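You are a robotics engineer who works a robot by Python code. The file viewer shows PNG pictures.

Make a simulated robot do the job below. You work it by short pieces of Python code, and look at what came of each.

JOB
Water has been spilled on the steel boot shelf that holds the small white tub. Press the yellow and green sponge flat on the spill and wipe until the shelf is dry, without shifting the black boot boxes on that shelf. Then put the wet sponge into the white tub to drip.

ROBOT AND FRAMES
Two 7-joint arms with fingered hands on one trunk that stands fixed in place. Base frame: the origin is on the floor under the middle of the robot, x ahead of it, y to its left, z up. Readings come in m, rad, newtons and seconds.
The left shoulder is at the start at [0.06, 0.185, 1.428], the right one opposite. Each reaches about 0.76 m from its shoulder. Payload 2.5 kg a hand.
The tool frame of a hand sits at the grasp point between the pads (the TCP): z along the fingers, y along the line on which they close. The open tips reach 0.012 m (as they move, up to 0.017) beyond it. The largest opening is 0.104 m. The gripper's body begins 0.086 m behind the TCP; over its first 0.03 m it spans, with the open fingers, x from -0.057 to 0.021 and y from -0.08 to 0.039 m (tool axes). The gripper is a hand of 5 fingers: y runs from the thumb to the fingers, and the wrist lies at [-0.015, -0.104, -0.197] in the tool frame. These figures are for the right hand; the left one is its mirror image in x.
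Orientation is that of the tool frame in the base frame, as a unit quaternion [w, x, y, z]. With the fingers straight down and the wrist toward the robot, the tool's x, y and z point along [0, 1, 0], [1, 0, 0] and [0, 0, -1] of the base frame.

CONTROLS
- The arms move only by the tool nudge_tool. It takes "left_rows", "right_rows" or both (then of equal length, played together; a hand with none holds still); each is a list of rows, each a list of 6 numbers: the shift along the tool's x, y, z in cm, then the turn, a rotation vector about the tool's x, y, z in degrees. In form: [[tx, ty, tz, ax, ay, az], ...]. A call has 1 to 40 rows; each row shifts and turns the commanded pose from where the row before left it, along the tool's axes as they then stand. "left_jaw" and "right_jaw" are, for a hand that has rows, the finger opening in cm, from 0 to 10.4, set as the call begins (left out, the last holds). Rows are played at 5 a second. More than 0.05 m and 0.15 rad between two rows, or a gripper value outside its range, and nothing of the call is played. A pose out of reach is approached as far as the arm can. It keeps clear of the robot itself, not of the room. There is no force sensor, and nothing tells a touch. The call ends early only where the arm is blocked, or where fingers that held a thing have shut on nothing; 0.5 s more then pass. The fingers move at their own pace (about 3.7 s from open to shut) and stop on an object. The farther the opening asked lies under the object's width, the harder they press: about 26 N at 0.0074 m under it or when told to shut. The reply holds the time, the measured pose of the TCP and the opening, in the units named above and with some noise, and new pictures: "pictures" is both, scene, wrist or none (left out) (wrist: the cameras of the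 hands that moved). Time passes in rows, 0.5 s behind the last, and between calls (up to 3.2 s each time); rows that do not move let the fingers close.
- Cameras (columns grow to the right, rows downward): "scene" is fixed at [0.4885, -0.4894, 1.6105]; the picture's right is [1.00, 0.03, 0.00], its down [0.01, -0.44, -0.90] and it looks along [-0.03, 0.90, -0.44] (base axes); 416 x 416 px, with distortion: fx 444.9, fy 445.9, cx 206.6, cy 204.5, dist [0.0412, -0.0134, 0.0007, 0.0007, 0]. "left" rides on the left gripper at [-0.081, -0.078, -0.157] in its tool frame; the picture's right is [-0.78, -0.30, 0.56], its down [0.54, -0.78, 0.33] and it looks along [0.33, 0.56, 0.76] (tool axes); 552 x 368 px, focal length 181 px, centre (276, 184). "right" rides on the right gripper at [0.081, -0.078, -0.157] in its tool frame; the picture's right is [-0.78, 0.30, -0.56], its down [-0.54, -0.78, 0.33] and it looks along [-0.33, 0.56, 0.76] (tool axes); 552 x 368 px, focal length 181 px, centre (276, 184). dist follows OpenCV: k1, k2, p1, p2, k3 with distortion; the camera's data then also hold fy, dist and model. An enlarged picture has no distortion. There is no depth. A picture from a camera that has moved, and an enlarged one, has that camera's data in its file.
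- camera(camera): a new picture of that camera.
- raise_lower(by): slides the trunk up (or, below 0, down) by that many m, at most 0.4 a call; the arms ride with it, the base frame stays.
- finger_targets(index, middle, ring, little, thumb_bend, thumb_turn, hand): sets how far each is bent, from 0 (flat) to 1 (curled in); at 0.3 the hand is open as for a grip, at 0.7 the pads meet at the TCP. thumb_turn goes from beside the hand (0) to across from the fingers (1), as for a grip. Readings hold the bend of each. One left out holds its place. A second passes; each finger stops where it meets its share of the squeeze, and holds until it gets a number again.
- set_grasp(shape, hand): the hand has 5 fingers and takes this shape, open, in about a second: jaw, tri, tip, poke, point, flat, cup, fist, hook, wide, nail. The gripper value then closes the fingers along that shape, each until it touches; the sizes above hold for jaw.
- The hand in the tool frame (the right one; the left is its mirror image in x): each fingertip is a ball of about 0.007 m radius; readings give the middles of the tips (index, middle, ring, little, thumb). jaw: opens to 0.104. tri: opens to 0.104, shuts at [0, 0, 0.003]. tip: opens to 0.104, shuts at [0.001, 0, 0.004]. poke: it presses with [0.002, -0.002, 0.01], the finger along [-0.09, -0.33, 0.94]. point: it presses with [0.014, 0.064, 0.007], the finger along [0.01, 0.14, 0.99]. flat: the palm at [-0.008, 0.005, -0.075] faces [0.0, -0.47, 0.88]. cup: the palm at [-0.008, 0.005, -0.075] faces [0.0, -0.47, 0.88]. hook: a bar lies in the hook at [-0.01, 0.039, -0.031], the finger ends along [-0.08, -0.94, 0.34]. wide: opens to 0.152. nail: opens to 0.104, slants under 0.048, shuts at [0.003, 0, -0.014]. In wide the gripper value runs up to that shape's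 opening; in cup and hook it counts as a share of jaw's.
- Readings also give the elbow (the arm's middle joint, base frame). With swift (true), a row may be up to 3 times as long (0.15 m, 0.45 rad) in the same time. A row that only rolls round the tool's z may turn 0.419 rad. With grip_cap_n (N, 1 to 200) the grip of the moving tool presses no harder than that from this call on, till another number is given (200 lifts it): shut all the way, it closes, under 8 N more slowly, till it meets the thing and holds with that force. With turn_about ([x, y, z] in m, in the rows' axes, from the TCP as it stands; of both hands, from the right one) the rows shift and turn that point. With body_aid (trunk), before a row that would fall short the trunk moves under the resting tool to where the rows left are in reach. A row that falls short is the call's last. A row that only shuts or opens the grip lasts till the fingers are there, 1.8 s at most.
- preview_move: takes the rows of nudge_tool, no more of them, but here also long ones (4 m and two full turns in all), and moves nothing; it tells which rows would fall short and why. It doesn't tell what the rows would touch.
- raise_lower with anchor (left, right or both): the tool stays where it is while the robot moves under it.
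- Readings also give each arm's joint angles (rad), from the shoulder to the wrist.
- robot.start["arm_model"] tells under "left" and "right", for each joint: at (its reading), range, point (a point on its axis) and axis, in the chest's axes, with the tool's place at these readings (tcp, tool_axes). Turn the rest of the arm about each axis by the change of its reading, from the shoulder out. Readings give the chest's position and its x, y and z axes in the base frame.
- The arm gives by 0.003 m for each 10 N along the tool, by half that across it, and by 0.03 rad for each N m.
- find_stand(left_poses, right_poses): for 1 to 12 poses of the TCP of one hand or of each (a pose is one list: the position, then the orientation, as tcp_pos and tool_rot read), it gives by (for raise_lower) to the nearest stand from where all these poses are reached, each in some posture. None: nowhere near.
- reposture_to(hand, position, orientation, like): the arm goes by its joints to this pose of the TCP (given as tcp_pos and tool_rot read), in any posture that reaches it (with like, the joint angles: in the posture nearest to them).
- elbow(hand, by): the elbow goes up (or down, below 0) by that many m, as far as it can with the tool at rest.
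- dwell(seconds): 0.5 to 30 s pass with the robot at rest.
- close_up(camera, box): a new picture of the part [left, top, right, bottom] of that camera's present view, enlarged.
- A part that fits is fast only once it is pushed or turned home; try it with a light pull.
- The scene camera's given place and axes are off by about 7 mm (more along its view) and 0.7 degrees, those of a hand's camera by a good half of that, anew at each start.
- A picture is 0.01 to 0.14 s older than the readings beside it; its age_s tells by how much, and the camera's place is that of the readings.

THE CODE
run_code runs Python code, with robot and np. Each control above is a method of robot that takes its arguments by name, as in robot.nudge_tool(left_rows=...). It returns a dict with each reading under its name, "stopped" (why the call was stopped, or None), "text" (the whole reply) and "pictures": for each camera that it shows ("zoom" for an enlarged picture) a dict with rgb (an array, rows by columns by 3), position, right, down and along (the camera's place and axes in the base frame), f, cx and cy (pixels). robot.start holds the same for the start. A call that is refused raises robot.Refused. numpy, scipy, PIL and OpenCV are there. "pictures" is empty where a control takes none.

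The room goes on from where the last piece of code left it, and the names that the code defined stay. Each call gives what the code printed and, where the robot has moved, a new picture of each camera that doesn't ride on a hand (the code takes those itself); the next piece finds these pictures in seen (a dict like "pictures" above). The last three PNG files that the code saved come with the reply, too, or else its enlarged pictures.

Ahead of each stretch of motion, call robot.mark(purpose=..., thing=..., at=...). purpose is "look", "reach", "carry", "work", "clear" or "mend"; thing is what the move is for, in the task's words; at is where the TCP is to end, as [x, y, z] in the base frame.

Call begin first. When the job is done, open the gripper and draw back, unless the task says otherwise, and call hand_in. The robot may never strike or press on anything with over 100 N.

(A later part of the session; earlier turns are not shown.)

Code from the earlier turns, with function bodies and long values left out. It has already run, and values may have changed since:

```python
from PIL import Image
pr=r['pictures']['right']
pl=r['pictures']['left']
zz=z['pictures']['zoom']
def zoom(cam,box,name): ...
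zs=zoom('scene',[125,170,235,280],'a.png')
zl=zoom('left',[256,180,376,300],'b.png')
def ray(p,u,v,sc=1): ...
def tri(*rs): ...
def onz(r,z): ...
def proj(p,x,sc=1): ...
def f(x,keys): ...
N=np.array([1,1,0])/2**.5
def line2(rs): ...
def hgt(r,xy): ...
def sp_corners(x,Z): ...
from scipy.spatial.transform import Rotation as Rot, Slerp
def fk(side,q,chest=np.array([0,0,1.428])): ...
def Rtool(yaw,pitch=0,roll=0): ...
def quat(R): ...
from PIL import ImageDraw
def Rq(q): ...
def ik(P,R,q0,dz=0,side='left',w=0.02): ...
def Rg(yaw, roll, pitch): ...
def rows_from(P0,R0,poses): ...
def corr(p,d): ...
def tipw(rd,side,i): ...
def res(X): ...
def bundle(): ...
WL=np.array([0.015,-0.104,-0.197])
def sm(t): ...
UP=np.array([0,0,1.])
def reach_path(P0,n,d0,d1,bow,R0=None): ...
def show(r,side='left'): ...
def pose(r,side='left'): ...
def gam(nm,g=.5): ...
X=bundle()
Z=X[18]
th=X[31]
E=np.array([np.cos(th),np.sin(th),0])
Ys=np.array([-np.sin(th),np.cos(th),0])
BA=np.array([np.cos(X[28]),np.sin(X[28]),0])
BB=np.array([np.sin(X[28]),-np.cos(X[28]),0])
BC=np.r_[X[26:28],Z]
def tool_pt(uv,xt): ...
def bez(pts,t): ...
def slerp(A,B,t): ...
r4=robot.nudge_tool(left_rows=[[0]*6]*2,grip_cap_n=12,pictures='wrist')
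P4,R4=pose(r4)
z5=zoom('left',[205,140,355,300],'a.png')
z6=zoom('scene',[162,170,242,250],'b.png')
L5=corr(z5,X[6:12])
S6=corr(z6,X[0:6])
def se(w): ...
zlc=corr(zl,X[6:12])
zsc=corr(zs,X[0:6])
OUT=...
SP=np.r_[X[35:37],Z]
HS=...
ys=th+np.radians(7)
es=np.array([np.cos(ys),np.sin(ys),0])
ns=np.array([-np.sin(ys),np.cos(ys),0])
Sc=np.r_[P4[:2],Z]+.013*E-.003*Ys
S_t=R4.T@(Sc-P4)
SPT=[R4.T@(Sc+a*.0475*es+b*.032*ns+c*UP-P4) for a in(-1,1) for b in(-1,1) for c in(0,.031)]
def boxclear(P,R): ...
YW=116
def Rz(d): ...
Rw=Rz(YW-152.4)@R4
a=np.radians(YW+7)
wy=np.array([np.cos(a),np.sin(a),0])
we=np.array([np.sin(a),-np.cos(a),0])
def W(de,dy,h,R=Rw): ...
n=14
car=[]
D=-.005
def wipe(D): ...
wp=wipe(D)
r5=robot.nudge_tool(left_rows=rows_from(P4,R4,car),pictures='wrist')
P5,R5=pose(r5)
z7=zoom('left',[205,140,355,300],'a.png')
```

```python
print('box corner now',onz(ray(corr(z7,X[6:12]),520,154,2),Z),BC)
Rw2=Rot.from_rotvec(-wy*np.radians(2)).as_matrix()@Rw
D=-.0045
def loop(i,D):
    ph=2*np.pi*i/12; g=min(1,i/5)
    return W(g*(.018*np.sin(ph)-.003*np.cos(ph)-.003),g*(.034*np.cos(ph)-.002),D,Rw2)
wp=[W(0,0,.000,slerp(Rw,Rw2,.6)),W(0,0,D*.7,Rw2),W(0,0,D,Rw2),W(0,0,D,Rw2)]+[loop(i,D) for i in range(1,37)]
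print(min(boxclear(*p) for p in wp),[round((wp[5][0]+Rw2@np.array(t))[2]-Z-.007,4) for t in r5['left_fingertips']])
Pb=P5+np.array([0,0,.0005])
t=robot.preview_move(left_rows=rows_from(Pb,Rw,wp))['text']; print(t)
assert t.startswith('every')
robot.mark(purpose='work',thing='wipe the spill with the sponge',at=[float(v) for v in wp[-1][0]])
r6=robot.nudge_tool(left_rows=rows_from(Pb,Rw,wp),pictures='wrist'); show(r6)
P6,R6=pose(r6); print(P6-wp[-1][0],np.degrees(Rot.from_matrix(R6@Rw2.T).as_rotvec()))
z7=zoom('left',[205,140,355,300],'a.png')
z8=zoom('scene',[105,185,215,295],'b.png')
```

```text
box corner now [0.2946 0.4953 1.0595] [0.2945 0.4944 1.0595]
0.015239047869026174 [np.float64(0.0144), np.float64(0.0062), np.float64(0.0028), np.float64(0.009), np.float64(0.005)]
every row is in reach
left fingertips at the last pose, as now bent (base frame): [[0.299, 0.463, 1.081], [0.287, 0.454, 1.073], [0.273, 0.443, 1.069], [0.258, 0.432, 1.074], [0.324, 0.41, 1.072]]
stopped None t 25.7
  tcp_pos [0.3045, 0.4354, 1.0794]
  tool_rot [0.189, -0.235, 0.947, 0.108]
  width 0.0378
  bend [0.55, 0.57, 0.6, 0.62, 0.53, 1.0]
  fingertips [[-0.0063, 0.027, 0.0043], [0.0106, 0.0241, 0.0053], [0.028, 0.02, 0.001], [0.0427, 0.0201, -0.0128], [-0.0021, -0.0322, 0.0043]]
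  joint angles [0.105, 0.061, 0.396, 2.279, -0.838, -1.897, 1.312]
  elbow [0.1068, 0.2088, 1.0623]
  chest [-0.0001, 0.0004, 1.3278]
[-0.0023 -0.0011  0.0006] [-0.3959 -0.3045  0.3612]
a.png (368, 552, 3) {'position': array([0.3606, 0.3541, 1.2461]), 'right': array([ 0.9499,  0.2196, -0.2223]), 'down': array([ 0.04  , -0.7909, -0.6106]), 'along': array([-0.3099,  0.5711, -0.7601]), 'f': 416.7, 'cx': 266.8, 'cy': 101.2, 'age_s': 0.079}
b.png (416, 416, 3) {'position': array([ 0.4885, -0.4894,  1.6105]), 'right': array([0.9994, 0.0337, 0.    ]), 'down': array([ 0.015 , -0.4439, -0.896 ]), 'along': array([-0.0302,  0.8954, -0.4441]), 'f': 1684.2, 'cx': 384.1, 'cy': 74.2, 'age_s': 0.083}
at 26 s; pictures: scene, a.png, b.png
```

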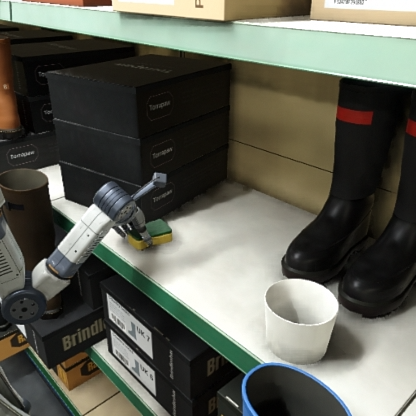

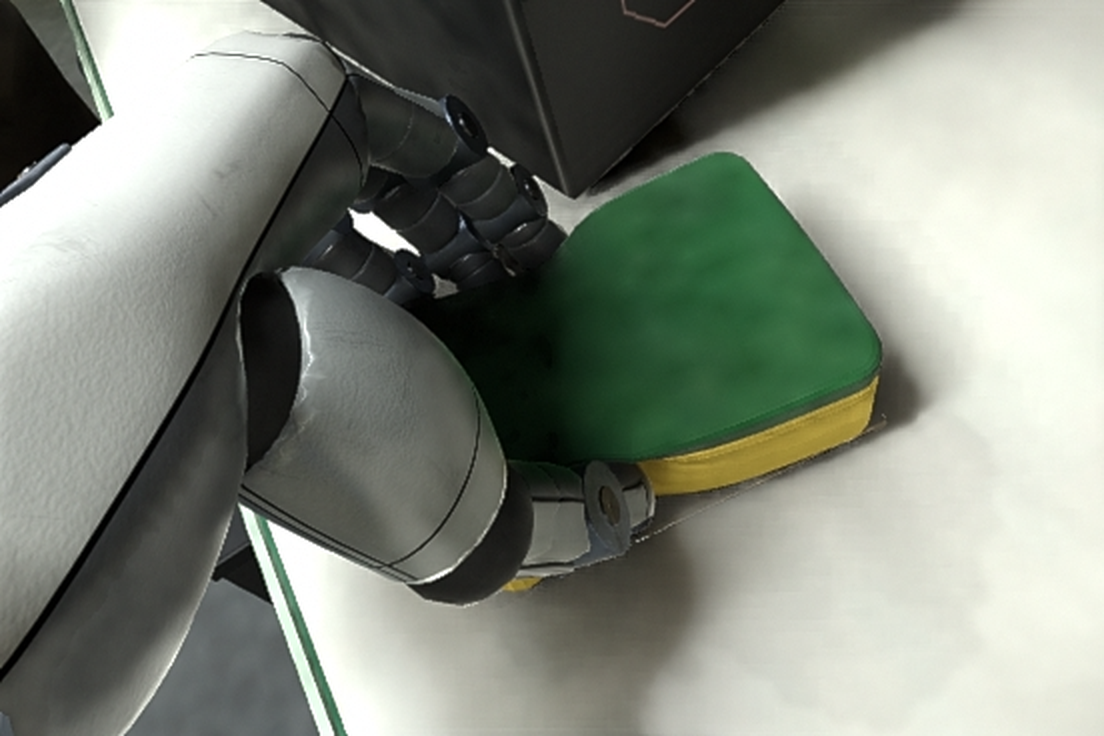

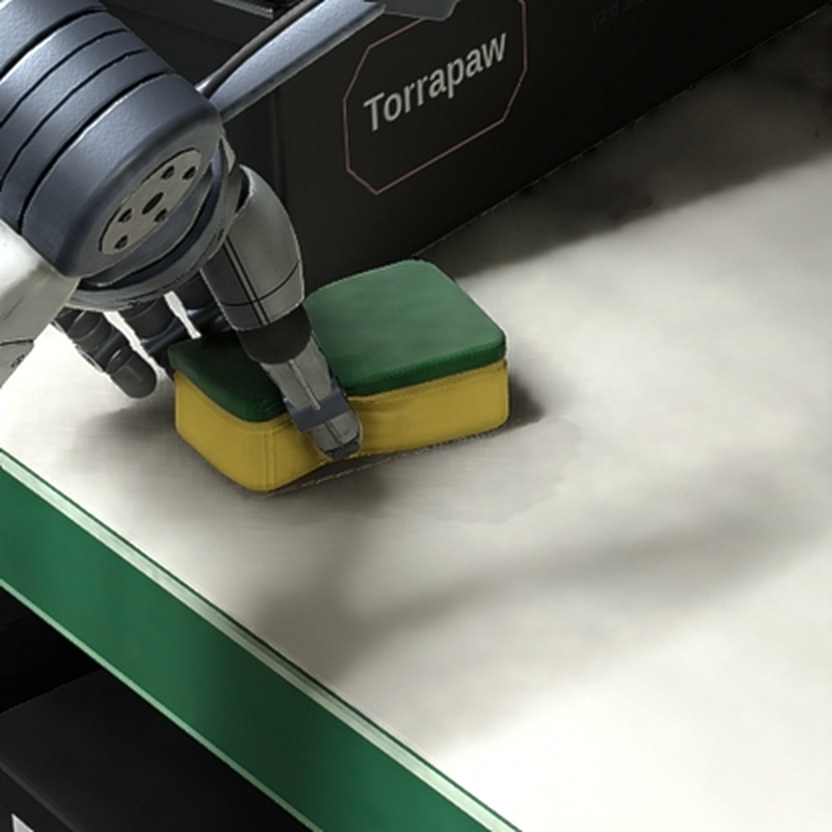

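```python
def avgzoom(cam,box,name,lo,hi,k=4):
    L=[robot.close_up(camera=cam,box=box)['pictures']['zoom'] for _ in range(k)]
    A=np.mean([p['rgb'].astype(float) for p in L],0)
    im=Image.fromarray((np.clip((A-lo)/(hi-lo),0,1)*255).astype('uint8')); im.resize((im.width*2,im.height*2),Image.LANCZOS).save(name); p=dict(L[-1]); p['avg']=A; return p
za1=avgzoom('scene',[125,210,200,285],'a.png',100,230)
za2=avgzoom('left',[265,205,415,325],'b.png',100,240)
print([proj(corr(za1,X[0:6]),w,2).round() for w in OUT[:8]]);print([proj(corr(za2,X[6:12]),w,2).round() for w in OUT[:8]])
```

```text
[array([548., 452.]), array([581., 372.]), array([423., 293.]), array([308., 297.]), array([213., 341.]), array([164., 411.]), array([209., 445.]), array([448., 473.])]
[array([678., 464.]), array([694., 244.]), array([455.,  44.]), array([316.,  46.]), array([204., 130.]), array([138., 286.]), array([188., 379.]), array([526., 506.])]
at 26 s; pictures: a.png, b.png
```

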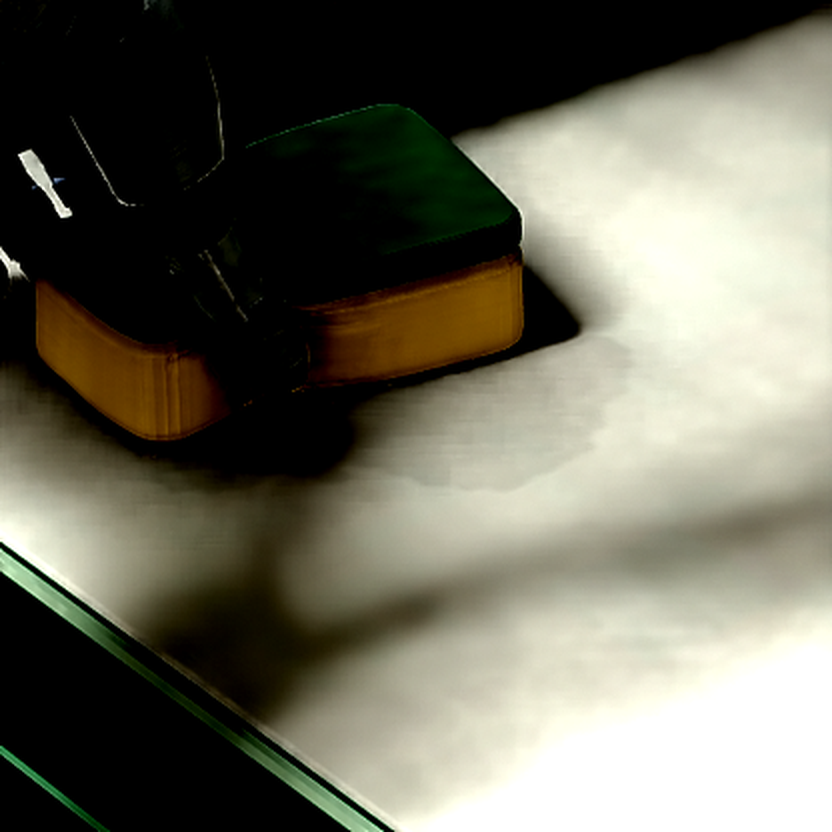

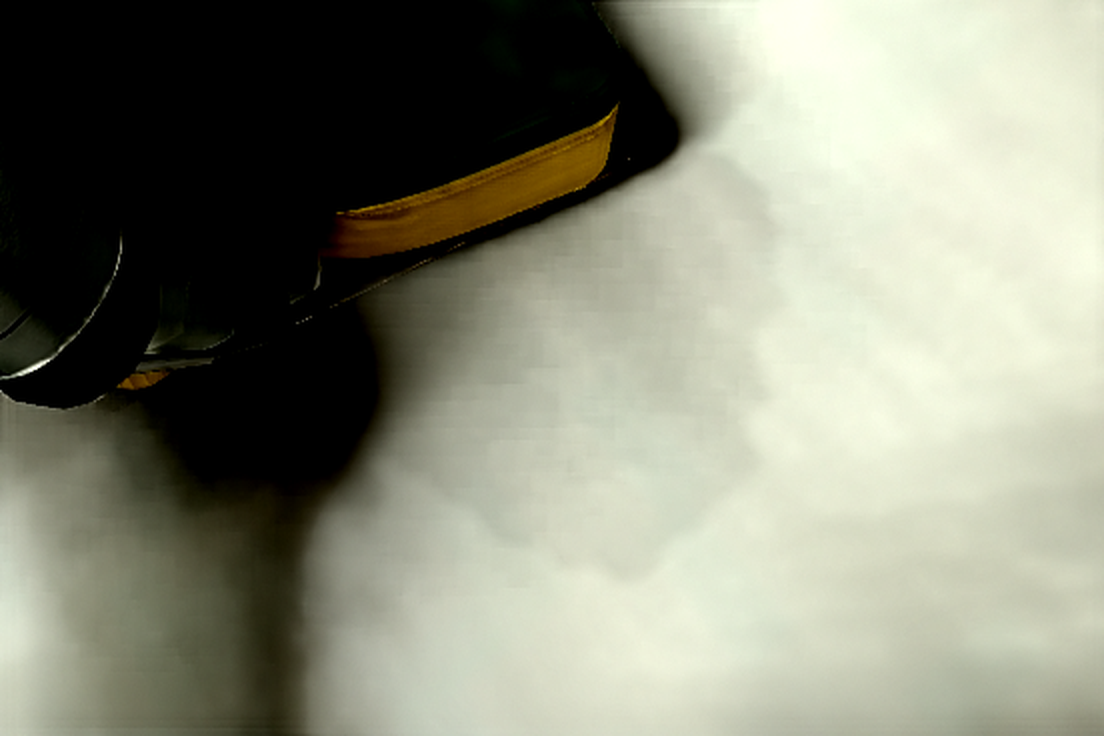

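```python
D=-.005
def loop2(i,D):
    ph=2*np.pi*i/14
    de=.024*np.sin(ph)-.008*np.cos(ph)+.001; dy=.037*np.cos(ph)-.003
    return W(de,dy,D,Rw2)
wp2=[loop2(i,D) for i in range(1,35)]
print(np.round([boxclear(*p) for p in wp2[:14]],3))
Pe=wp2[-1][0]
Pl=np.array([.44,.345,1.135]); Rl=Rz(-24)@Rw2
off=[(bez([Pe,Pe+.03*UP,Pl],i/6),slerp(Rw2,Rl,(i/6)**1.4)) for i in range(1,7)]
Pb=wp[-1][0]+np.array([-.001,-.0005,.0003])
t=robot.preview_move(left_rows=rows_from(Pb,Rw2,wp2+off))['text']; print(t)
assert t.startswith('every') and min(boxclear(*p) for p in wp2)>.009
robot.mark(purpose='work',thing='wipe the spill with the sponge',at=[float(v) for v in Pl])
r7=robot.nudge_tool(left_rows=rows_from(Pb,Rw2,wp2+off),pictures='wrist'); show(r7)
P7,R7=pose(r7)
z8=zoom('scene',[105,185,215,295],'c.png')
za3=avgzoom('scene',[125,210,200,285],'a.png',100,230)
p7=r7['pictures']['left']; Image.fromarray(p7['rgb']).resize((1104,736),Image.LANCZOS).save('l.png'); print(proj(p7,SP,2))
```

```text
[0.013 0.017 0.027 0.042 0.057 0.068 0.074 0.075 0.07  0.061 0.05  0.04
 0.03  0.02 ]
every row is in reach
left fingertips at the last pose, as now bent (base frame): [[0.445, 0.373, 1.138], [0.43, 0.37, 1.129], [0.413, 0.364, 1.126], [0.395, 0.362, 1.131], [0.447, 0.314, 1.129]]
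stopped None t 34.1
  tcp_pos [0.4384, 0.3453, 1.1347]
  tool_rot [0.21, -0.032, 0.975, 0.069]
  width 0.0379
  bend [0.55, 0.57, 0.6, 0.62, 0.53, 1.0]
  fingertips [[-0.0063, 0.027, 0.0043], [0.0106, 0.0241, 0.0053], [0.0279, 0.0212, 0.0015], [0.0427, 0.0201, -0.0128], [-0.0009, -0.0316, 0.0038]]
  joint angles [0.436, 0.042, 0.08, 2.1, -0.817, -1.925, 1.154]
  elbow [0.1903, 0.1991, 1.0904]
  chest [-0.0002, 0.0007, 1.3274]
c.png (416, 416, 3) {'position': array([ 0.4885, -0.4894,  1.6105]), 'right': array([0.9994, 0.0337, 0.    ]), 'down': array([ 0.015 , -0.4439, -0.896 ]), 'along': array([-0.0302,  0.8954, -0.4441]), 'f': 1684.2, 'cx': 384.1, 'cy': 74.2, 'age_s': 0.086}
[445.8975 435.2171]
at 34 s; pictures: scene, c.png, a.png, l.png
```

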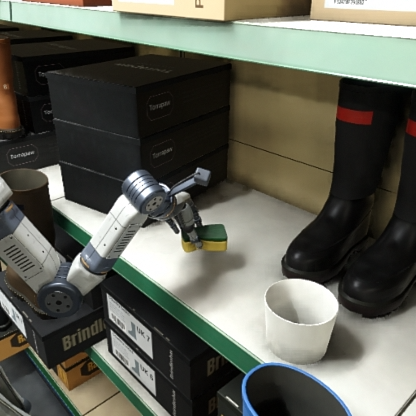

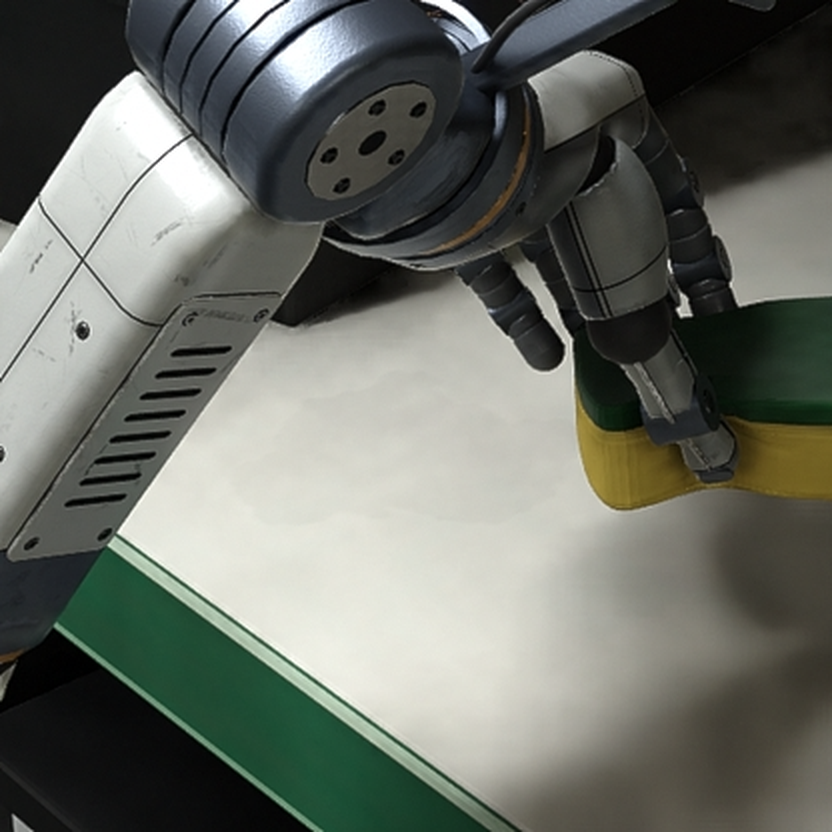

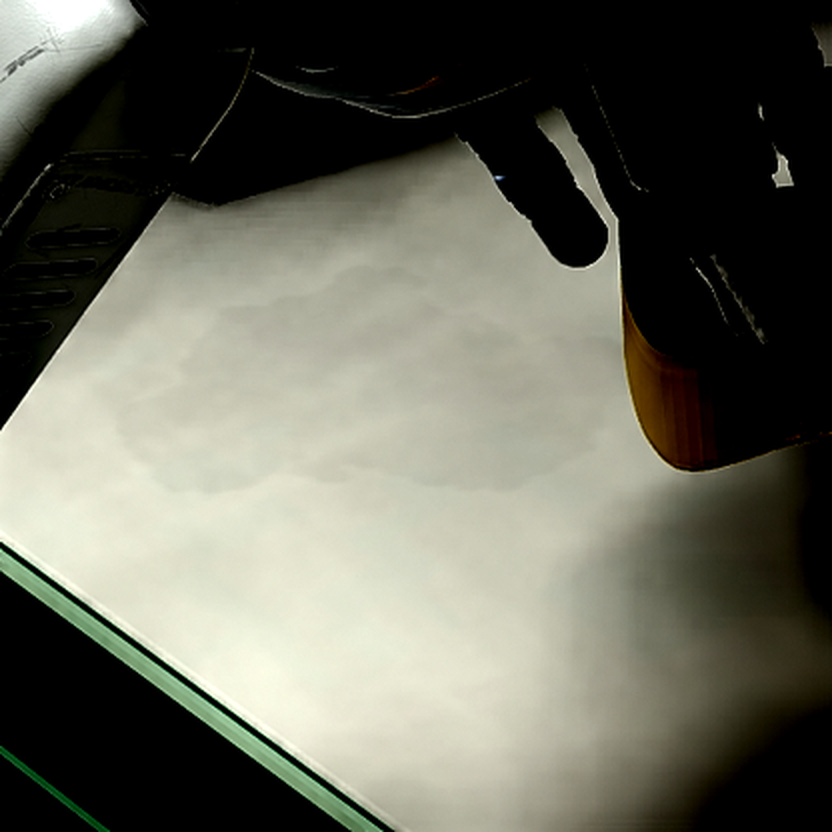

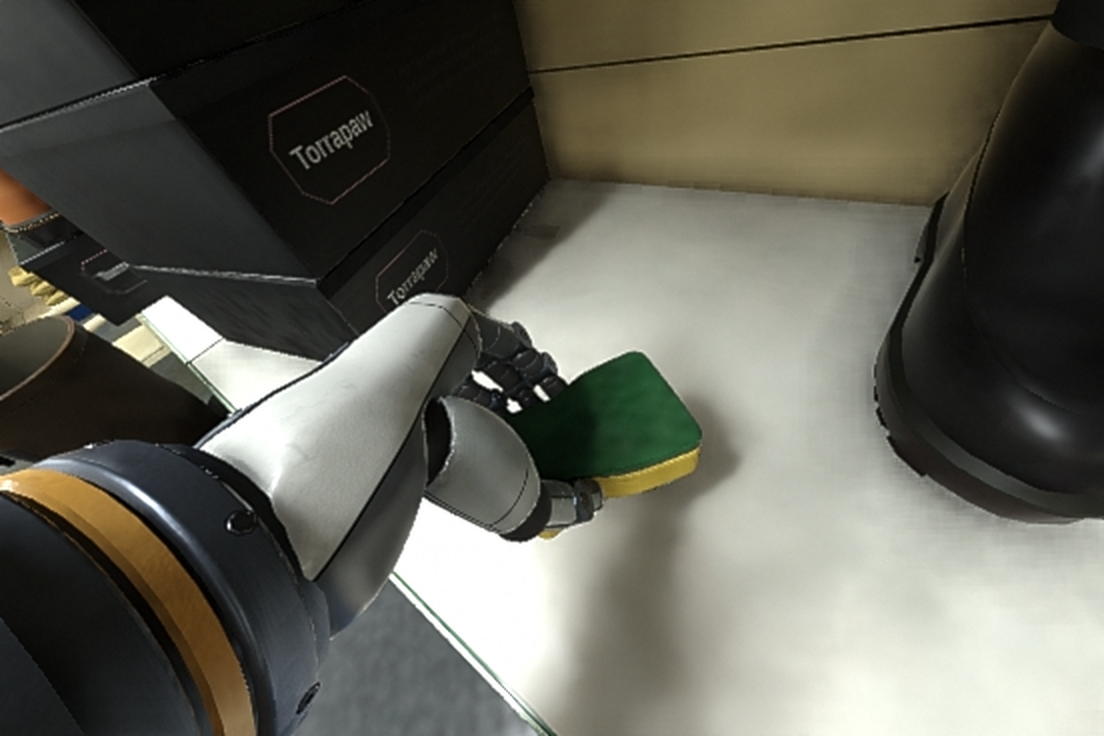

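```python
for nm,p in [('after 1',za1),('after 2',za3)]:
    A=p['avg'].mean(2); pr_=A[232:260,228:256].mean(1); print(nm,pr_.round(1))
    y=np.arange(28); a=np.polyfit(y[2:10],pr_[2:10],1); b=np.polyfit(y[17:26],pr_[17:26],1); print(' step',(np.polyval(b,13)-np.polyval(a,13))/pr_[18])
from scipy.ndimage import gaussian_filter
A=za3['avg'].mean(2); H=gaussian_filter(A,1)-gaussian_filter(np.clip(A,170,230),18)
Image.fromarray(np.clip(128+H*22,0,255).astype('uint8')).resize((832,832),Image.LANCZOS).save('a.png')
```

```text
after 1 [197.4 197.9 199.1 199.1 198.7 198.7 199.3 199.2 199.2 198.6 198.4 199.
 200.7 204.2 206.7 207.5 207.2 207.  206.4 206.3 206.2 206.1 206.  205.4
 205.3 204.9 203.9 203.3]
 step 0.04303802465677355
after 2 [190.1 189.9 190.3 190.2 190.3 190.6 190.9 191.1 191.2 191.4 191.7 192.2
 193.  195.1 196.7 197.5 197.5 197.6 197.8 197.6 197.7 197.7 197.6 197.9
 198.  198.1 198.3 198.5]
 step 0.026676513266998374
at 34 s; pictures: a.png
```

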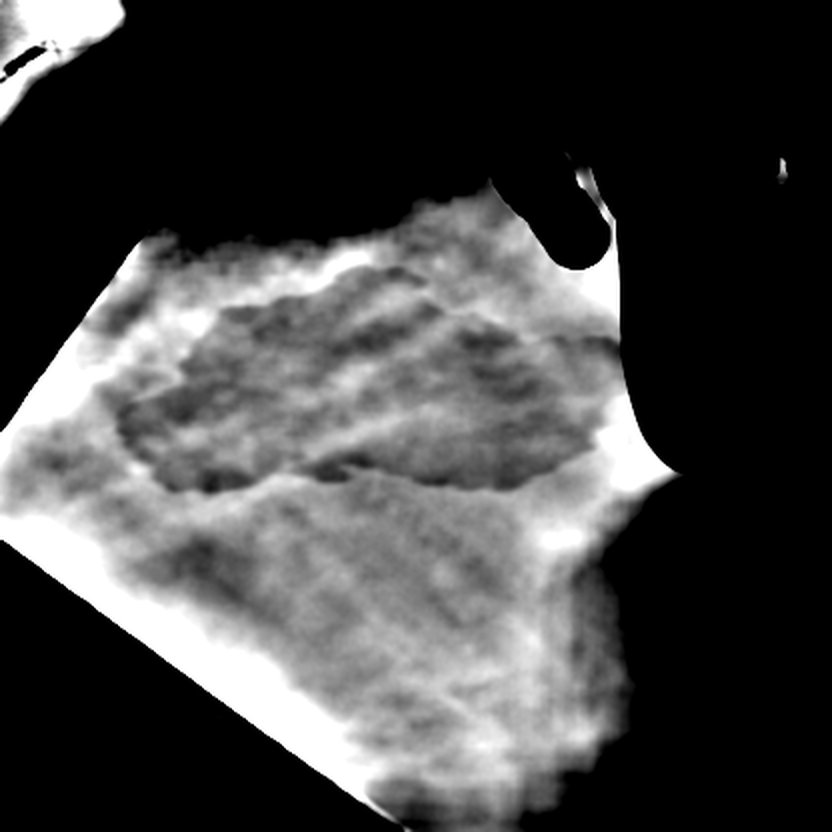

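```python
from scipy.optimize import minimize
print('blue boot top',tri(ray(corr(pl,X[6:12]),816,135,2),ray(corr(pr,X[12:18]),533,418,2),ray(corr(zz,X[0:6]),295,398)))
TC=np.r_[X[19:21],0]; ZR=X[21]
def chain(ps,r,k=4): return [(np.array(a)*(1-s)+np.array(b)*s,r) for a,b in zip(ps,ps[1:]) for s in np.linspace(0,1,k)]
def handpts(w):
    s=(.104-w)/2; d=np.array([0,-s,0]); zt=np.array([0,0,.004])
    F=[[(-.008,.025,-.08),(-.007,.039,-.038),(-.006,.05,-.012),(-.006,.058,.003)],[(.011,.036,-.08),(.011,.064,-.041),(.011,.066,-.012),(.011,.059,.004)],[(.03,.031,-.08),(.028,.054,-.043),(.028,.06,-.016),(.028,.059,0)],[(.045,.018,-.08),(.044,.037,-.048),(.043,.048,-.03),(.043,.057,-.019)]]
    o=[]
    for m,p,di,t in F: o+=chain([m,p+d*.2+zt*.5,di+d*.6+zt,t+d+zt],.008)
    o+=chain([(0,-.0415+.2*s,-.052),(0,-.052+.55*s,-.019),(0,-.059+s,.004)],.009)+chain([(0,-.035,-.085),(0,-.0415+.2*s,-.052)],.014)
    return o
def sponge_pts():
    o=[]
    for a,hw in [(-1,.030),(1,.0325)]:
        for b in(-1,1):
            for ang in(0,45,90):
                for c in(0,.031): o.append((R4.T@(Sc+a*(.0405+.007*np.cos(np.radians(ang)))*es+b*(hw-.007+.007*np.sin(np.radians(ang)))*ns+(c-.002*a)*UP-P4),0))
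    return o
SPP=sponge_pts(); HO=handpts(.074); HC=handpts(.042)
def tubclear(P,R,pts):
    T=np.array([t for t,_ in pts]);rad=np.array([r for _,r in pts]); w=P+T@R.T
    q=np.c_[np.hypot(w[:,0]-TC[0],w[:,1]-TC[1]),w[:,2]]; a=np.array([.0508,Z]);b=np.array([.0593,ZR])
    s=np.clip((q-a)@(b-a)/((b-a)@(b-a)),0,1); d=np.linalg.norm(q-a-s[:,None]*(b-a),axis=1)
    d=np.where((s<1)&(q[:,0]>a[0]+s*(b[0]-a[0]))&(q[:,0]<.08),-d,d)
    return d-rad-.001
def low(P,R): return min((P+R@t)[2] for t,_ in SPP)-Z-.002
YT=-10
for roll in [-25,-32,-40,-48]:
  for gap in [.004,.01,.016]:
    def mk(x):
        R=Rg(YT,roll,x[2]*1000); P=np.array([TC[0]+x[0],TC[1]+x[1],1.1]); P[2]+=gap-low(P,R); return P,R
    o=minimize(lambda x:-min(tubclear(*mk(x),HO+SPP)),[0,0,.007],method='Nelder-Mead',options=dict(xatol=1e-5,fatol=1e-6,initial_simplex=[[0,0,.007],[.005,0,.007],[0,.01,.007],[0,0,.012]]))
    P,R=mk(o.x); print(roll,gap,o.x,P,'hand',tubclear(P,R,HO).min().round(4),'sponge',tubclear(P,R,SPP).min().round(4))
```

```text
blue boot top (array([ 0.5878, -0.0692,  1.1283]), [0.0038, 0.0037, 0.0047])
-25 0.004 [0.0026 0.0053 0.0201] [0.6275 0.1153 1.1331] hand 0.0008 sponge 0.0008
-25 0.01 [0.0016 0.0045 0.0165] [0.6265 0.1145 1.1384] hand 0.0021 sponge 0.0021
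-25 0.016 [0.0015 0.0042 0.0138] [0.6264 0.1141 1.1437] hand 0.0031 sponge 0.0031
-32 0.004 [0.0031 0.004  0.0197] [0.628  0.114  1.1353] hand 0.0017 sponge 0.002
-32 0.01 [0.0023 0.003  0.0166] [0.6272 0.1129 1.1407] hand 0.0031 sponge 0.0031
-32 0.016 [0.0012 0.001  0.0122] [0.6261 0.111  1.1456] hand 0.004 sponge 0.004
-40 0.004 [0.0024 0.0044 0.0166] [0.6273 0.1143 1.136 ] hand 0.0016 sponge 0.0052
-40 0.01 [0.0023 0.0028 0.0153] [0.6272 0.1128 1.1417] hand 0.0034 sponge 0.0067
-40 0.016 [0.0025 0.004  0.0138] [0.6274 0.1139 1.1474] hand 0.0047 sponge 0.0085
-48 0.004 [0.0007 0.0088 0.012 ] [0.6256 0.1187 1.135 ] hand 0.0003 sponge 0.0033
-48 0.01 [0.0045 0.0064 0.0191] [0.6295 0.1163 1.1423] hand 0.0033 sponge 0.0064
-48 0.016 [0.0024 0.0043 0.0121] [0.6273 0.1142 1.1471] hand 0.0046 sponge 0.0124
at 34 s; pictures: none, as the robot has not moved
```

```python
roll=-38;gap=.012
def mk(x):
    R=Rg(YT,roll,13); P=np.array([TC[0]+x[0],TC[1]+x[1],1.1]); P[2]+=gap-low(P,R); return P,R
o=minimize(lambda x:-min(tubclear(*mk(x),HO+SPP)),[0,0],method='Nelder-Mead',options=dict(xatol=1e-5,fatol=1e-6,initial_simplex=[[0,0],[.005,0],[0,.006]]))
PT,RT=mk(o.x); print(PT,-o.fun)
PH=PT+.083*UP
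n=20; tc=[]
for i in range(1,n+1):
    t=.5*i/n+.5*sm(i/n); u=min(1,t/.9); u=.8*u+.2*sm(u)
    tc.append((bez([P7,P7+[.07,-.09,.10],PH+[-.02,.025,.055],PH],t),slerp(R7,RT,u)))
rw=np.array(rows_from(P7,R7,tc)); print(np.linalg.norm(rw[:,:3],axis=1).round(1),np.linalg.norm(rw[:,3:],axis=1).round(1))
print(np.round([np.abs(tubclear(P,R,HC+SPP)).min() for P,R in tc],3)); print(np.round([low(P,R)+Z+.002-ZR for P,R in tc],3))
for P,R in tc[::3]+tc[-1:]: print(P.round(3),'cam',(P+R@[-.081,-.078,-.157]).round(3),'wrist',(P+R@WL).round(3))
t=robot.preview_move(left_rows=rows_from(P7,R7,tc+[(PT,RT)]))['text']; print(t)
```

```text
[0.6263 0.1107 1.143 ] 0.003372178157198387
[1.3 1.6 1.9 2.1 2.2 2.4 2.4 2.4 2.4 2.3 2.1 2.  1.8 1.5 1.3 1.1 0.9 0.8
 0.7 0.5] [3.  3.9 4.8 5.7 6.5 7.2 7.9 8.4 8.7 8.8 8.7 8.5 8.  7.4 6.7 5.9 5.  0.6
 0.  0. ]
[0.172 0.158 0.141 0.124 0.106 0.089 0.072 0.057 0.044 0.035 0.031 0.031
 0.032 0.033 0.034 0.034 0.034 0.035 0.032 0.027]
[-0.032 -0.024 -0.016 -0.008  0.     0.008  0.014  0.02   0.025  0.028
  0.03   0.032  0.032  0.031  0.028  0.025  0.021  0.017  0.012  0.007]
[0.444 0.338 1.143] cam [0.461 0.235 1.306] wrist [0.358 0.204 1.3  ]
[0.472 0.303 1.176] cam [0.48  0.178 1.324] wrist [0.373 0.169 1.325]
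[0.51  0.255 1.212] cam [0.495 0.106 1.334] wrist [0.391 0.127 1.351]
[0.551 0.204 1.238] cam [0.498 0.043 1.331] wrist [0.411 0.091 1.371]
[0.587 0.159 1.249] cam [0.492 0.006 1.319] wrist [0.433 0.069 1.383]
[0.612 0.128 1.244] cam [ 0.485 -0.005  1.303] wrist [0.453 0.058 1.384]
[0.624 0.113 1.23 ] cam [ 0.489 -0.013  1.287] wrist [0.465 0.048 1.373]
[0.626 0.111 1.226] cam [ 0.491 -0.015  1.283] wrist [0.467 0.045 1.368]
every row is in reach
left fingertips at the last pose, as now bent (base frame): [[0.654, 0.1, 1.141], [0.654, 0.115, 1.15], [0.652, 0.126, 1.164], [0.649, 0.131, 1.183], [0.599, 0.122, 1.134]]
at 34 s; pictures: scene
```

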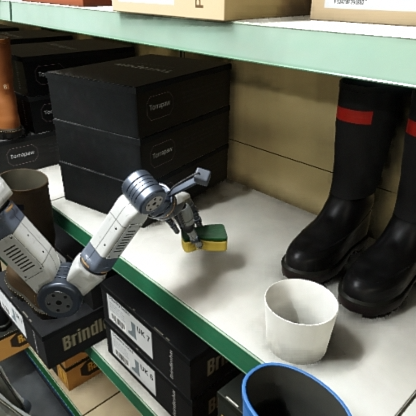

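```python
n=21; tc=[]
for i in range(1,n+1):
    t=.6*i/n+.4*sm(i/n); u=min(1,t/.93); u=.8*u+.2*sm(u)
    tc.append((bez([P7,P7+[.07,-.09,.10],PH+[-.02,.025,.05],PH],t),slerp(R7,RT,u)))
robot.mark(purpose='carry',thing='wet sponge into the white tub',at=[float(v) for v in PT])
r8=robot.nudge_tool(left_rows=rows_from(P7,R7,tc),pictures='wrist'); show(r8)
P8,R8=pose(r8); print(P8-PH,np.degrees(Rot.from_matrix(R8@RT.T).as_rotvec()))
def overlay(p,nm,cam,P,R):
    im=Image.open(nm); d=ImageDraw.Draw(im); pc=corr(p,cam)
    for a in np.arange(0,360,15):
        u,v=proj(pc,TC+[.0593*np.cos(np.radians(a)),.0593*np.sin(np.radians(a)),ZR],2); d.ellipse([u-2,v-2,u+2,v+2],fill='red')
    for t,_ in SPP:
        u,v=proj(pc,P+R@t,2); d.ellipse([u-2,v-2,u+2,v+2],fill='cyan')
    im.save(nm)
z9=zoom('left',[225,150,425,310],'a.png'); overlay(z9,'a.png',X[6:12],P8,R8)
z10=zoom('scene',[230,200,370,340],'b.png'); overlay(z10,'b.png',X[0:6],P8,R8)
za4=avgzoom('scene',[125,210,200,285],'c.png',100,230)
def step(p):
    A=p['avg'].mean(2); pr_=A[232:260,228:256].mean(1); y=np.arange(28); a=np.polyfit(y[2:10],pr_[2:10],1); b=np.polyfit(y[17:26],pr_[17:26],1); print(pr_.round(1),' step',(np.polyval(b,13)-np.polyval(a,13))/pr_[18])
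step(za4)
```

```text
stopped None t 38.7
  tcp_pos [0.6281, 0.1107, 1.2262]
  tool_rot [-0.128, 0.743, 0.576, 0.316]
  width 0.0379
  bend [0.55, 0.57, 0.6, 0.62, 0.53, 1.0]
  fingertips [[-0.0063, 0.027, 0.0043], [0.0106, 0.0241, 0.0053], [0.0279, 0.0212, 0.0015], [0.0427, 0.0201, -0.0128], [-0.0009, -0.0316, 0.0038]]
  joint angles [1.108, 0.068, -0.641, 1.388, -0.103, -1.574, -0.002]
  elbow [0.3106, 0.1903, 1.2225]
  chest [-0.0007, 0.0002, 1.3279]
[ 0.0018 -0.      0.0002] [0.1282 0.1695 0.138 ]
a.png (368, 552, 3) {'position': array([ 0.4928, -0.0159,  1.2835]), 'right': array([-0.2026, -0.205 , -0.9575]), 'down': array([-0.5482,  0.834 , -0.0626]), 'along': array([ 0.8114,  0.5123, -0.2813]), 'f': 416.7, 'cx': 163.3, 'cy': 78.2, 'age_s': 0.086}
b.png (416, 416, 3) {'position': array([ 0.4885, -0.4894,  1.6105]), 'right': array([0.9994, 0.0337, 0.    ]), 'down': array([ 0.015 , -0.4439, -0.896 ]), 'along': array([-0.0302,  0.8954, -0.4441]), 'f': 1330.6, 'cx': -69.8, 'cy': 13.4, 'age_s': 0.09}
[187.3 187.5 187.5 187.7 187.8 187.8 187.9 188.2 188.3 188.5 189.  189.3
 190.  191.  192.5 192.8 192.9 193.  193.2 193.2 193.3 193.2 193.2 193.2
 193.3 193.6 193.8 194. ]  step 0.020431165256787186
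at 39 s; pictures: scene, a.png, b.png, c.png
```

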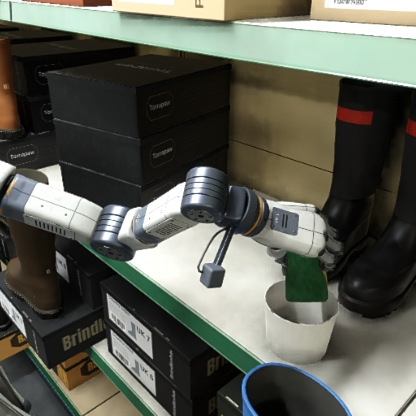

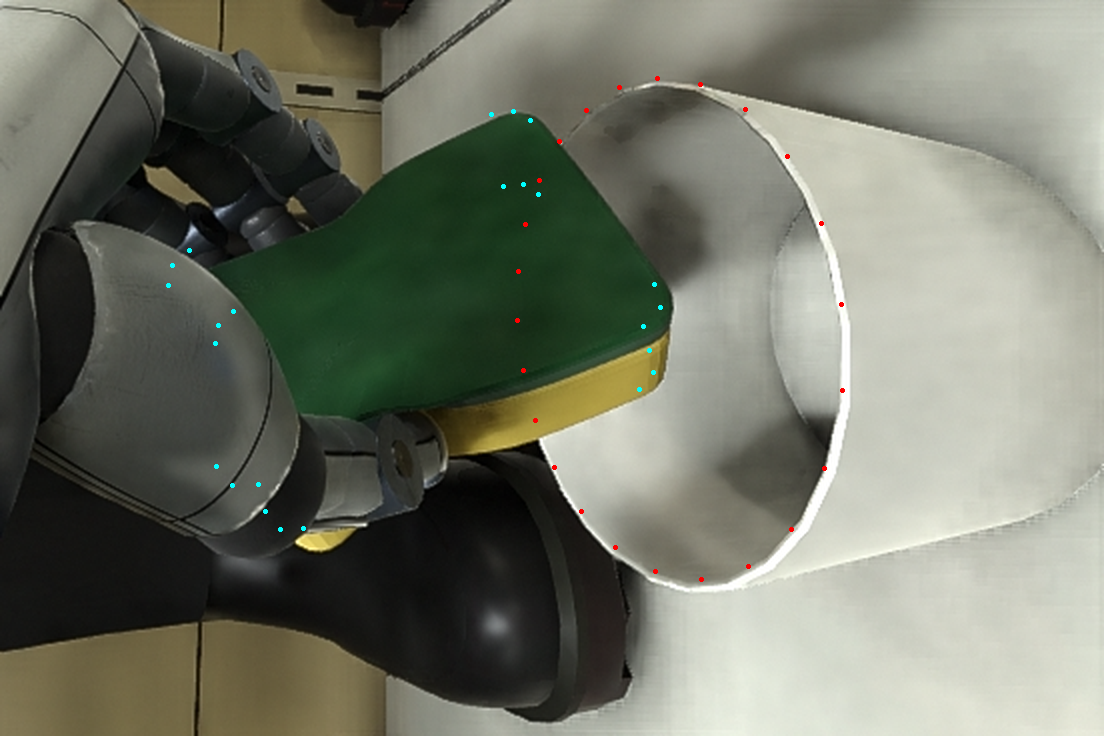

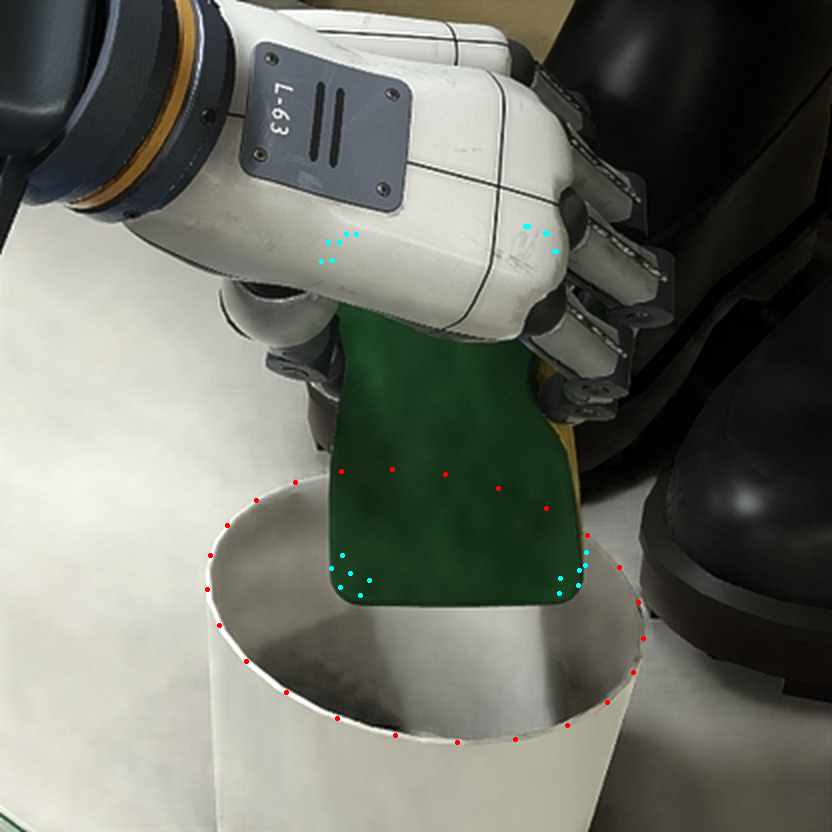

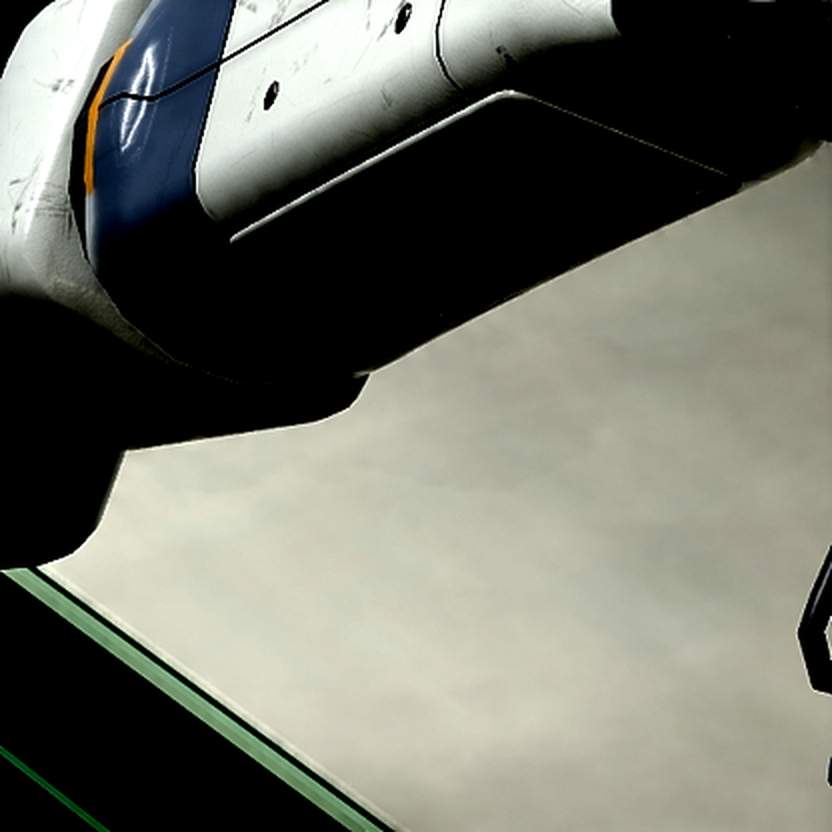

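```python
PT2=PT+np.array([-.0012,.0015,.001])
dn=[(P8+(PT2-P8)*(.4*i/8+.6*sm(i/8)),R8) for i in range(1,9)]
robot.mark(purpose='carry',thing='wet sponge into the white tub',at=[float(v) for v in PT2])
r9=robot.nudge_tool(left_rows=rows_from(P8,R8,dn),pictures='wrist'); show(r9)
P9,R9=pose(r9); print(P9-PT2,tubclear(P9,R9,HO).min())
z9=zoom('left',[195,140,395,300],'a.png'); overlay(z9,'a.png',X[6:12],P9,R9)
if r9['stopped'] is None and np.linalg.norm(P9-PT2)<.004:
    robot.mark(purpose='clear',thing='wet sponge in the white tub',at=[float(v) for v in PT2])
    r10=robot.nudge_tool(left_rows=[[0]*6],left_jaw=7.4,pictures='wrist'); show(r10)
    z11=zoom('left',[195,140,395,300],'b.png'); overlay(z11,'b.png',X[6:12],P9,R9)
z10=zoom('scene',[230,230,370,370],'c.png'); overlay(z10,'c.png',X[0:6],P9,R9)
```

```text
stopped None t 40.6
  tcp_pos [0.6243, 0.1121, 1.1447]
  tool_rot [-0.125, 0.742, 0.577, 0.317]
  width 0.0379
  bend [0.55, 0.57, 0.6, 0.62, 0.53, 1.0]
  fingertips [[-0.0063, 0.027, 0.0043], [0.0106, 0.0241, 0.0053], [0.0279, 0.0212, 0.0015], [0.0427, 0.0201, -0.0128], [-0.0009, -0.0316, 0.0038]]
  joint angles [0.925, 0.105, -0.689, 1.407, -0.182, -1.44, 0.098]
  elbow [0.2839, 0.1994, 1.1795]
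  chest [-0.0007, 0.0002, 1.3279]
[-0.0008 -0.0001  0.0007] 0.0014841689906650779
a.png (368, 552, 3) {'position': array([ 0.489 , -0.014 ,  1.2022]), 'right': array([-0.201 , -0.2072, -0.9574]), 'down': array([-0.5481,  0.8339, -0.0653]), 'along': array([ 0.8119,  0.5117, -0.2812]), 'f': 416.7, 'cx': 232.3, 'cy': 101.2, 'age_s': 0.095}
stopped None t 41.8
  tcp_pos [0.6243, 0.1121, 1.1445]
  tool_rot [-0.126, 0.743, 0.576, 0.317]
  width 0.0754
  bend [0.42, 0.41, 0.42, 0.43, 0.41, 0.99]
  fingertips [[-0.006, 0.0424, 0.0034], [0.011, 0.044, 0.0037], [0.0281, 0.0441, -0.0004], [0.0424, 0.0448, -0.0131], [0.0011, -0.0455, 0.0032]]
  joint angles [0.925, 0.105, -0.689, 1.405, -0.182, -1.438, 0.098]
  elbow [0.2839, 0.1994, 1.1795]
  chest [-0.0008, 0.0002, 1.328]
b.png (368, 552, 3) {'position': array([ 0.4889, -0.0138,  1.2021]), 'right': array([-0.202 , -0.2073, -0.9572]), 'down': array([-0.5477,  0.8342, -0.065 ]), 'along': array([ 0.812 ,  0.5111, -0.2821]), 'f': 416.7, 'cx': 232.3, 'cy': 101.2, 'age_s': 0.067}
c.png (416, 416, 3) {'position': array([ 0.4885, -0.4894,  1.6105]), 'right': array([0.9994, 0.0337, 0.    ]), 'down': array([ 0.015 , -0.4439, -0.896 ]), 'along': array([-0.0302,  0.8954, -0.4441]), 'f': 1329.8, 'cx': -69.5, 'cy': -75.1, 'age_s': 0.07}
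at 42 s; pictures: scene, a.png, b.png, c.png
```

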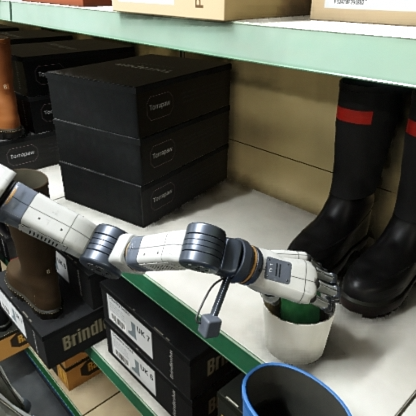

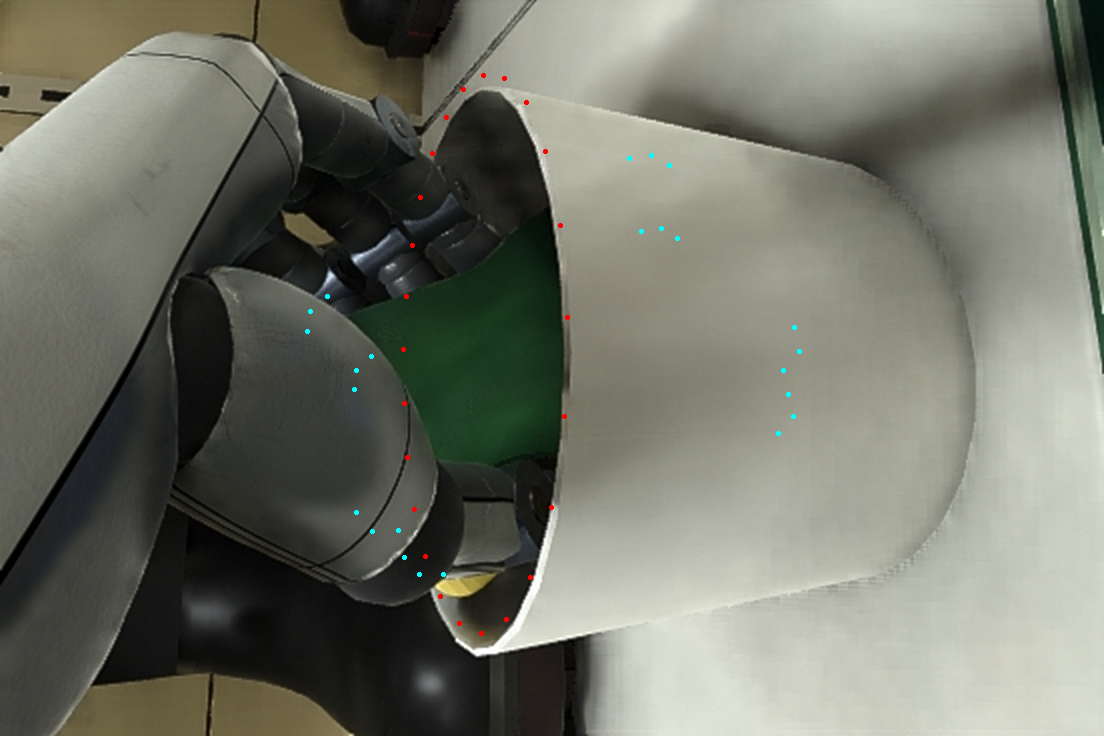

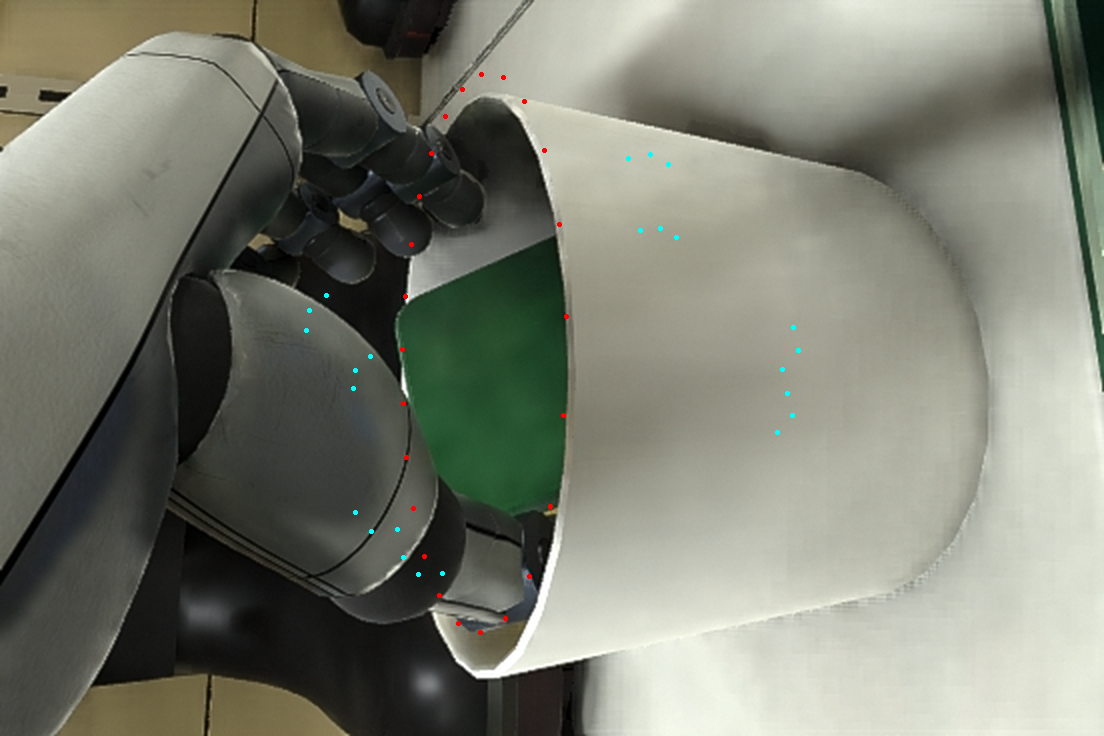

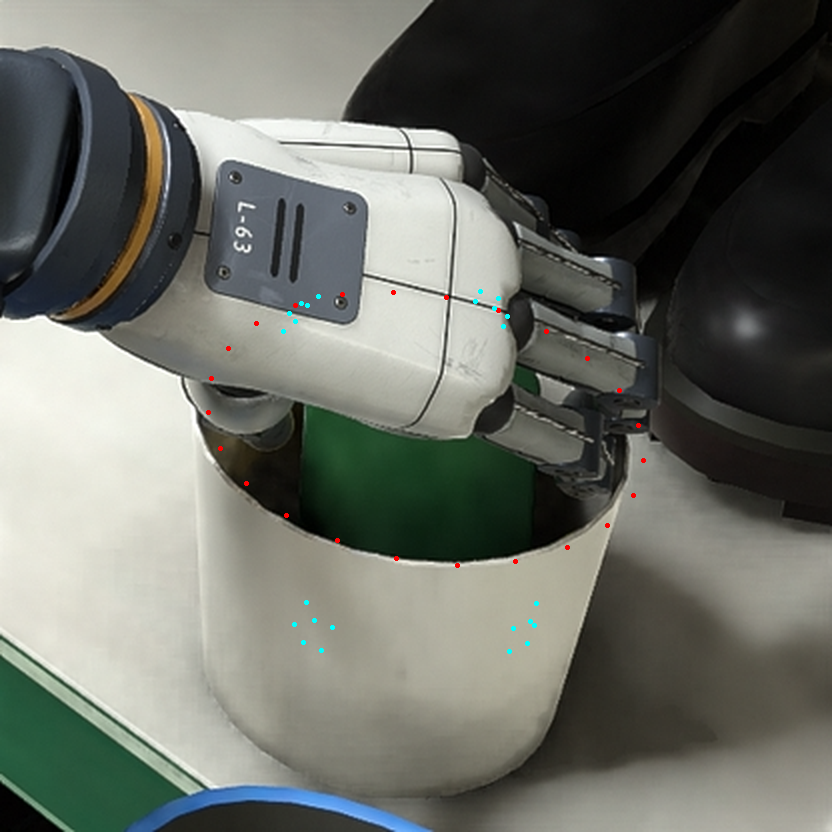

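```python
P10,R10=pose(r10)
PE=np.array([.47,.10,1.31]); RE=Rg(YT,-18,13)
n=12
out=[(bez([P10,P10+[.002,0,.09],P10+[0,0,.15],PE],.4*i/n+.6*sm(i/n)),slerp(R10,RE,sm((i-4)/8))) for i in range(1,n+1)]
t=robot.preview_move(left_rows=rows_from(P10,R10,out))['text']; print(t); assert t.startswith('every')
robot.mark(purpose='clear',thing='wet sponge in the white tub',at=[float(v) for v in PE])
r11=robot.nudge_tool(left_rows=rows_from(P10,R10,out),pictures='wrist'); show(r11)
p11=r11['pictures']['left']; Image.fromarray(p11['rgb']).resize((1104,736),Image.LANCZOS).save('l.png'); print(proj(p11,SP,2))
zf=zoom('scene',[125,170,235,280],'a.png')
zg=zoom('scene',[245,260,355,370],'c.png')
```

```text
every row is in reach
left fingertips at the last pose, as now bent (base frame): [[0.512, 0.085, 1.314], [0.516, 0.101, 1.319], [0.517, 0.116, 1.328], [0.517, 0.125, 1.345], [0.43, 0.112, 1.298]]
stopped None t 44.8
  tcp_pos [0.4691, 0.1021, 1.3079]
  tool_rot [-0.014, 0.765, 0.616, 0.19]
  width 0.071
  bend [0.42, 0.41, 0.42, 0.43, 0.43, 0.99]
  fingertips [[-0.0057, 0.0442, 0.0045], [0.011, 0.044, 0.0037], [0.0281, 0.0441, -0.0004], [0.0424, 0.0448, -0.0131], [0.0005, -0.0446, 0.0027]]
  joint angles [1.477, 0.487, -0.862, 2.033, 0.77, -2.011, 0.696]
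  elbow [0.3049, 0.2976, 1.3178]
  chest [-0.0003, 0.001, 1.3271]
[636.5893 836.3391]
a.png (416, 416, 3) {'position': array([ 0.4885, -0.4894,  1.6105]), 'right': array([0.9994, 0.0337, 0.    ]), 'down': array([ 0.015 , -0.4439, -0.896 ]), 'along': array([-0.0302,  0.8954, -0.4441]), 'f': 1684.2, 'cx': 308.4, 'cy': 130.7, 'age_s': 0.066}
c.png (416, 416, 3) {'position': array([ 0.4885, -0.4894,  1.6105]), 'right': array([0.9994, 0.0337, 0.    ]), 'down': array([ 0.015 , -0.4439, -0.896 ]), 'along': array([-0.0302,  0.8954, -0.4441]), 'f': 1691.8, 'cx': -145.1, 'cy': -208.6, 'age_s': 0.066}
at 45 s; pictures: scene, l.png, a.png, c.png
```

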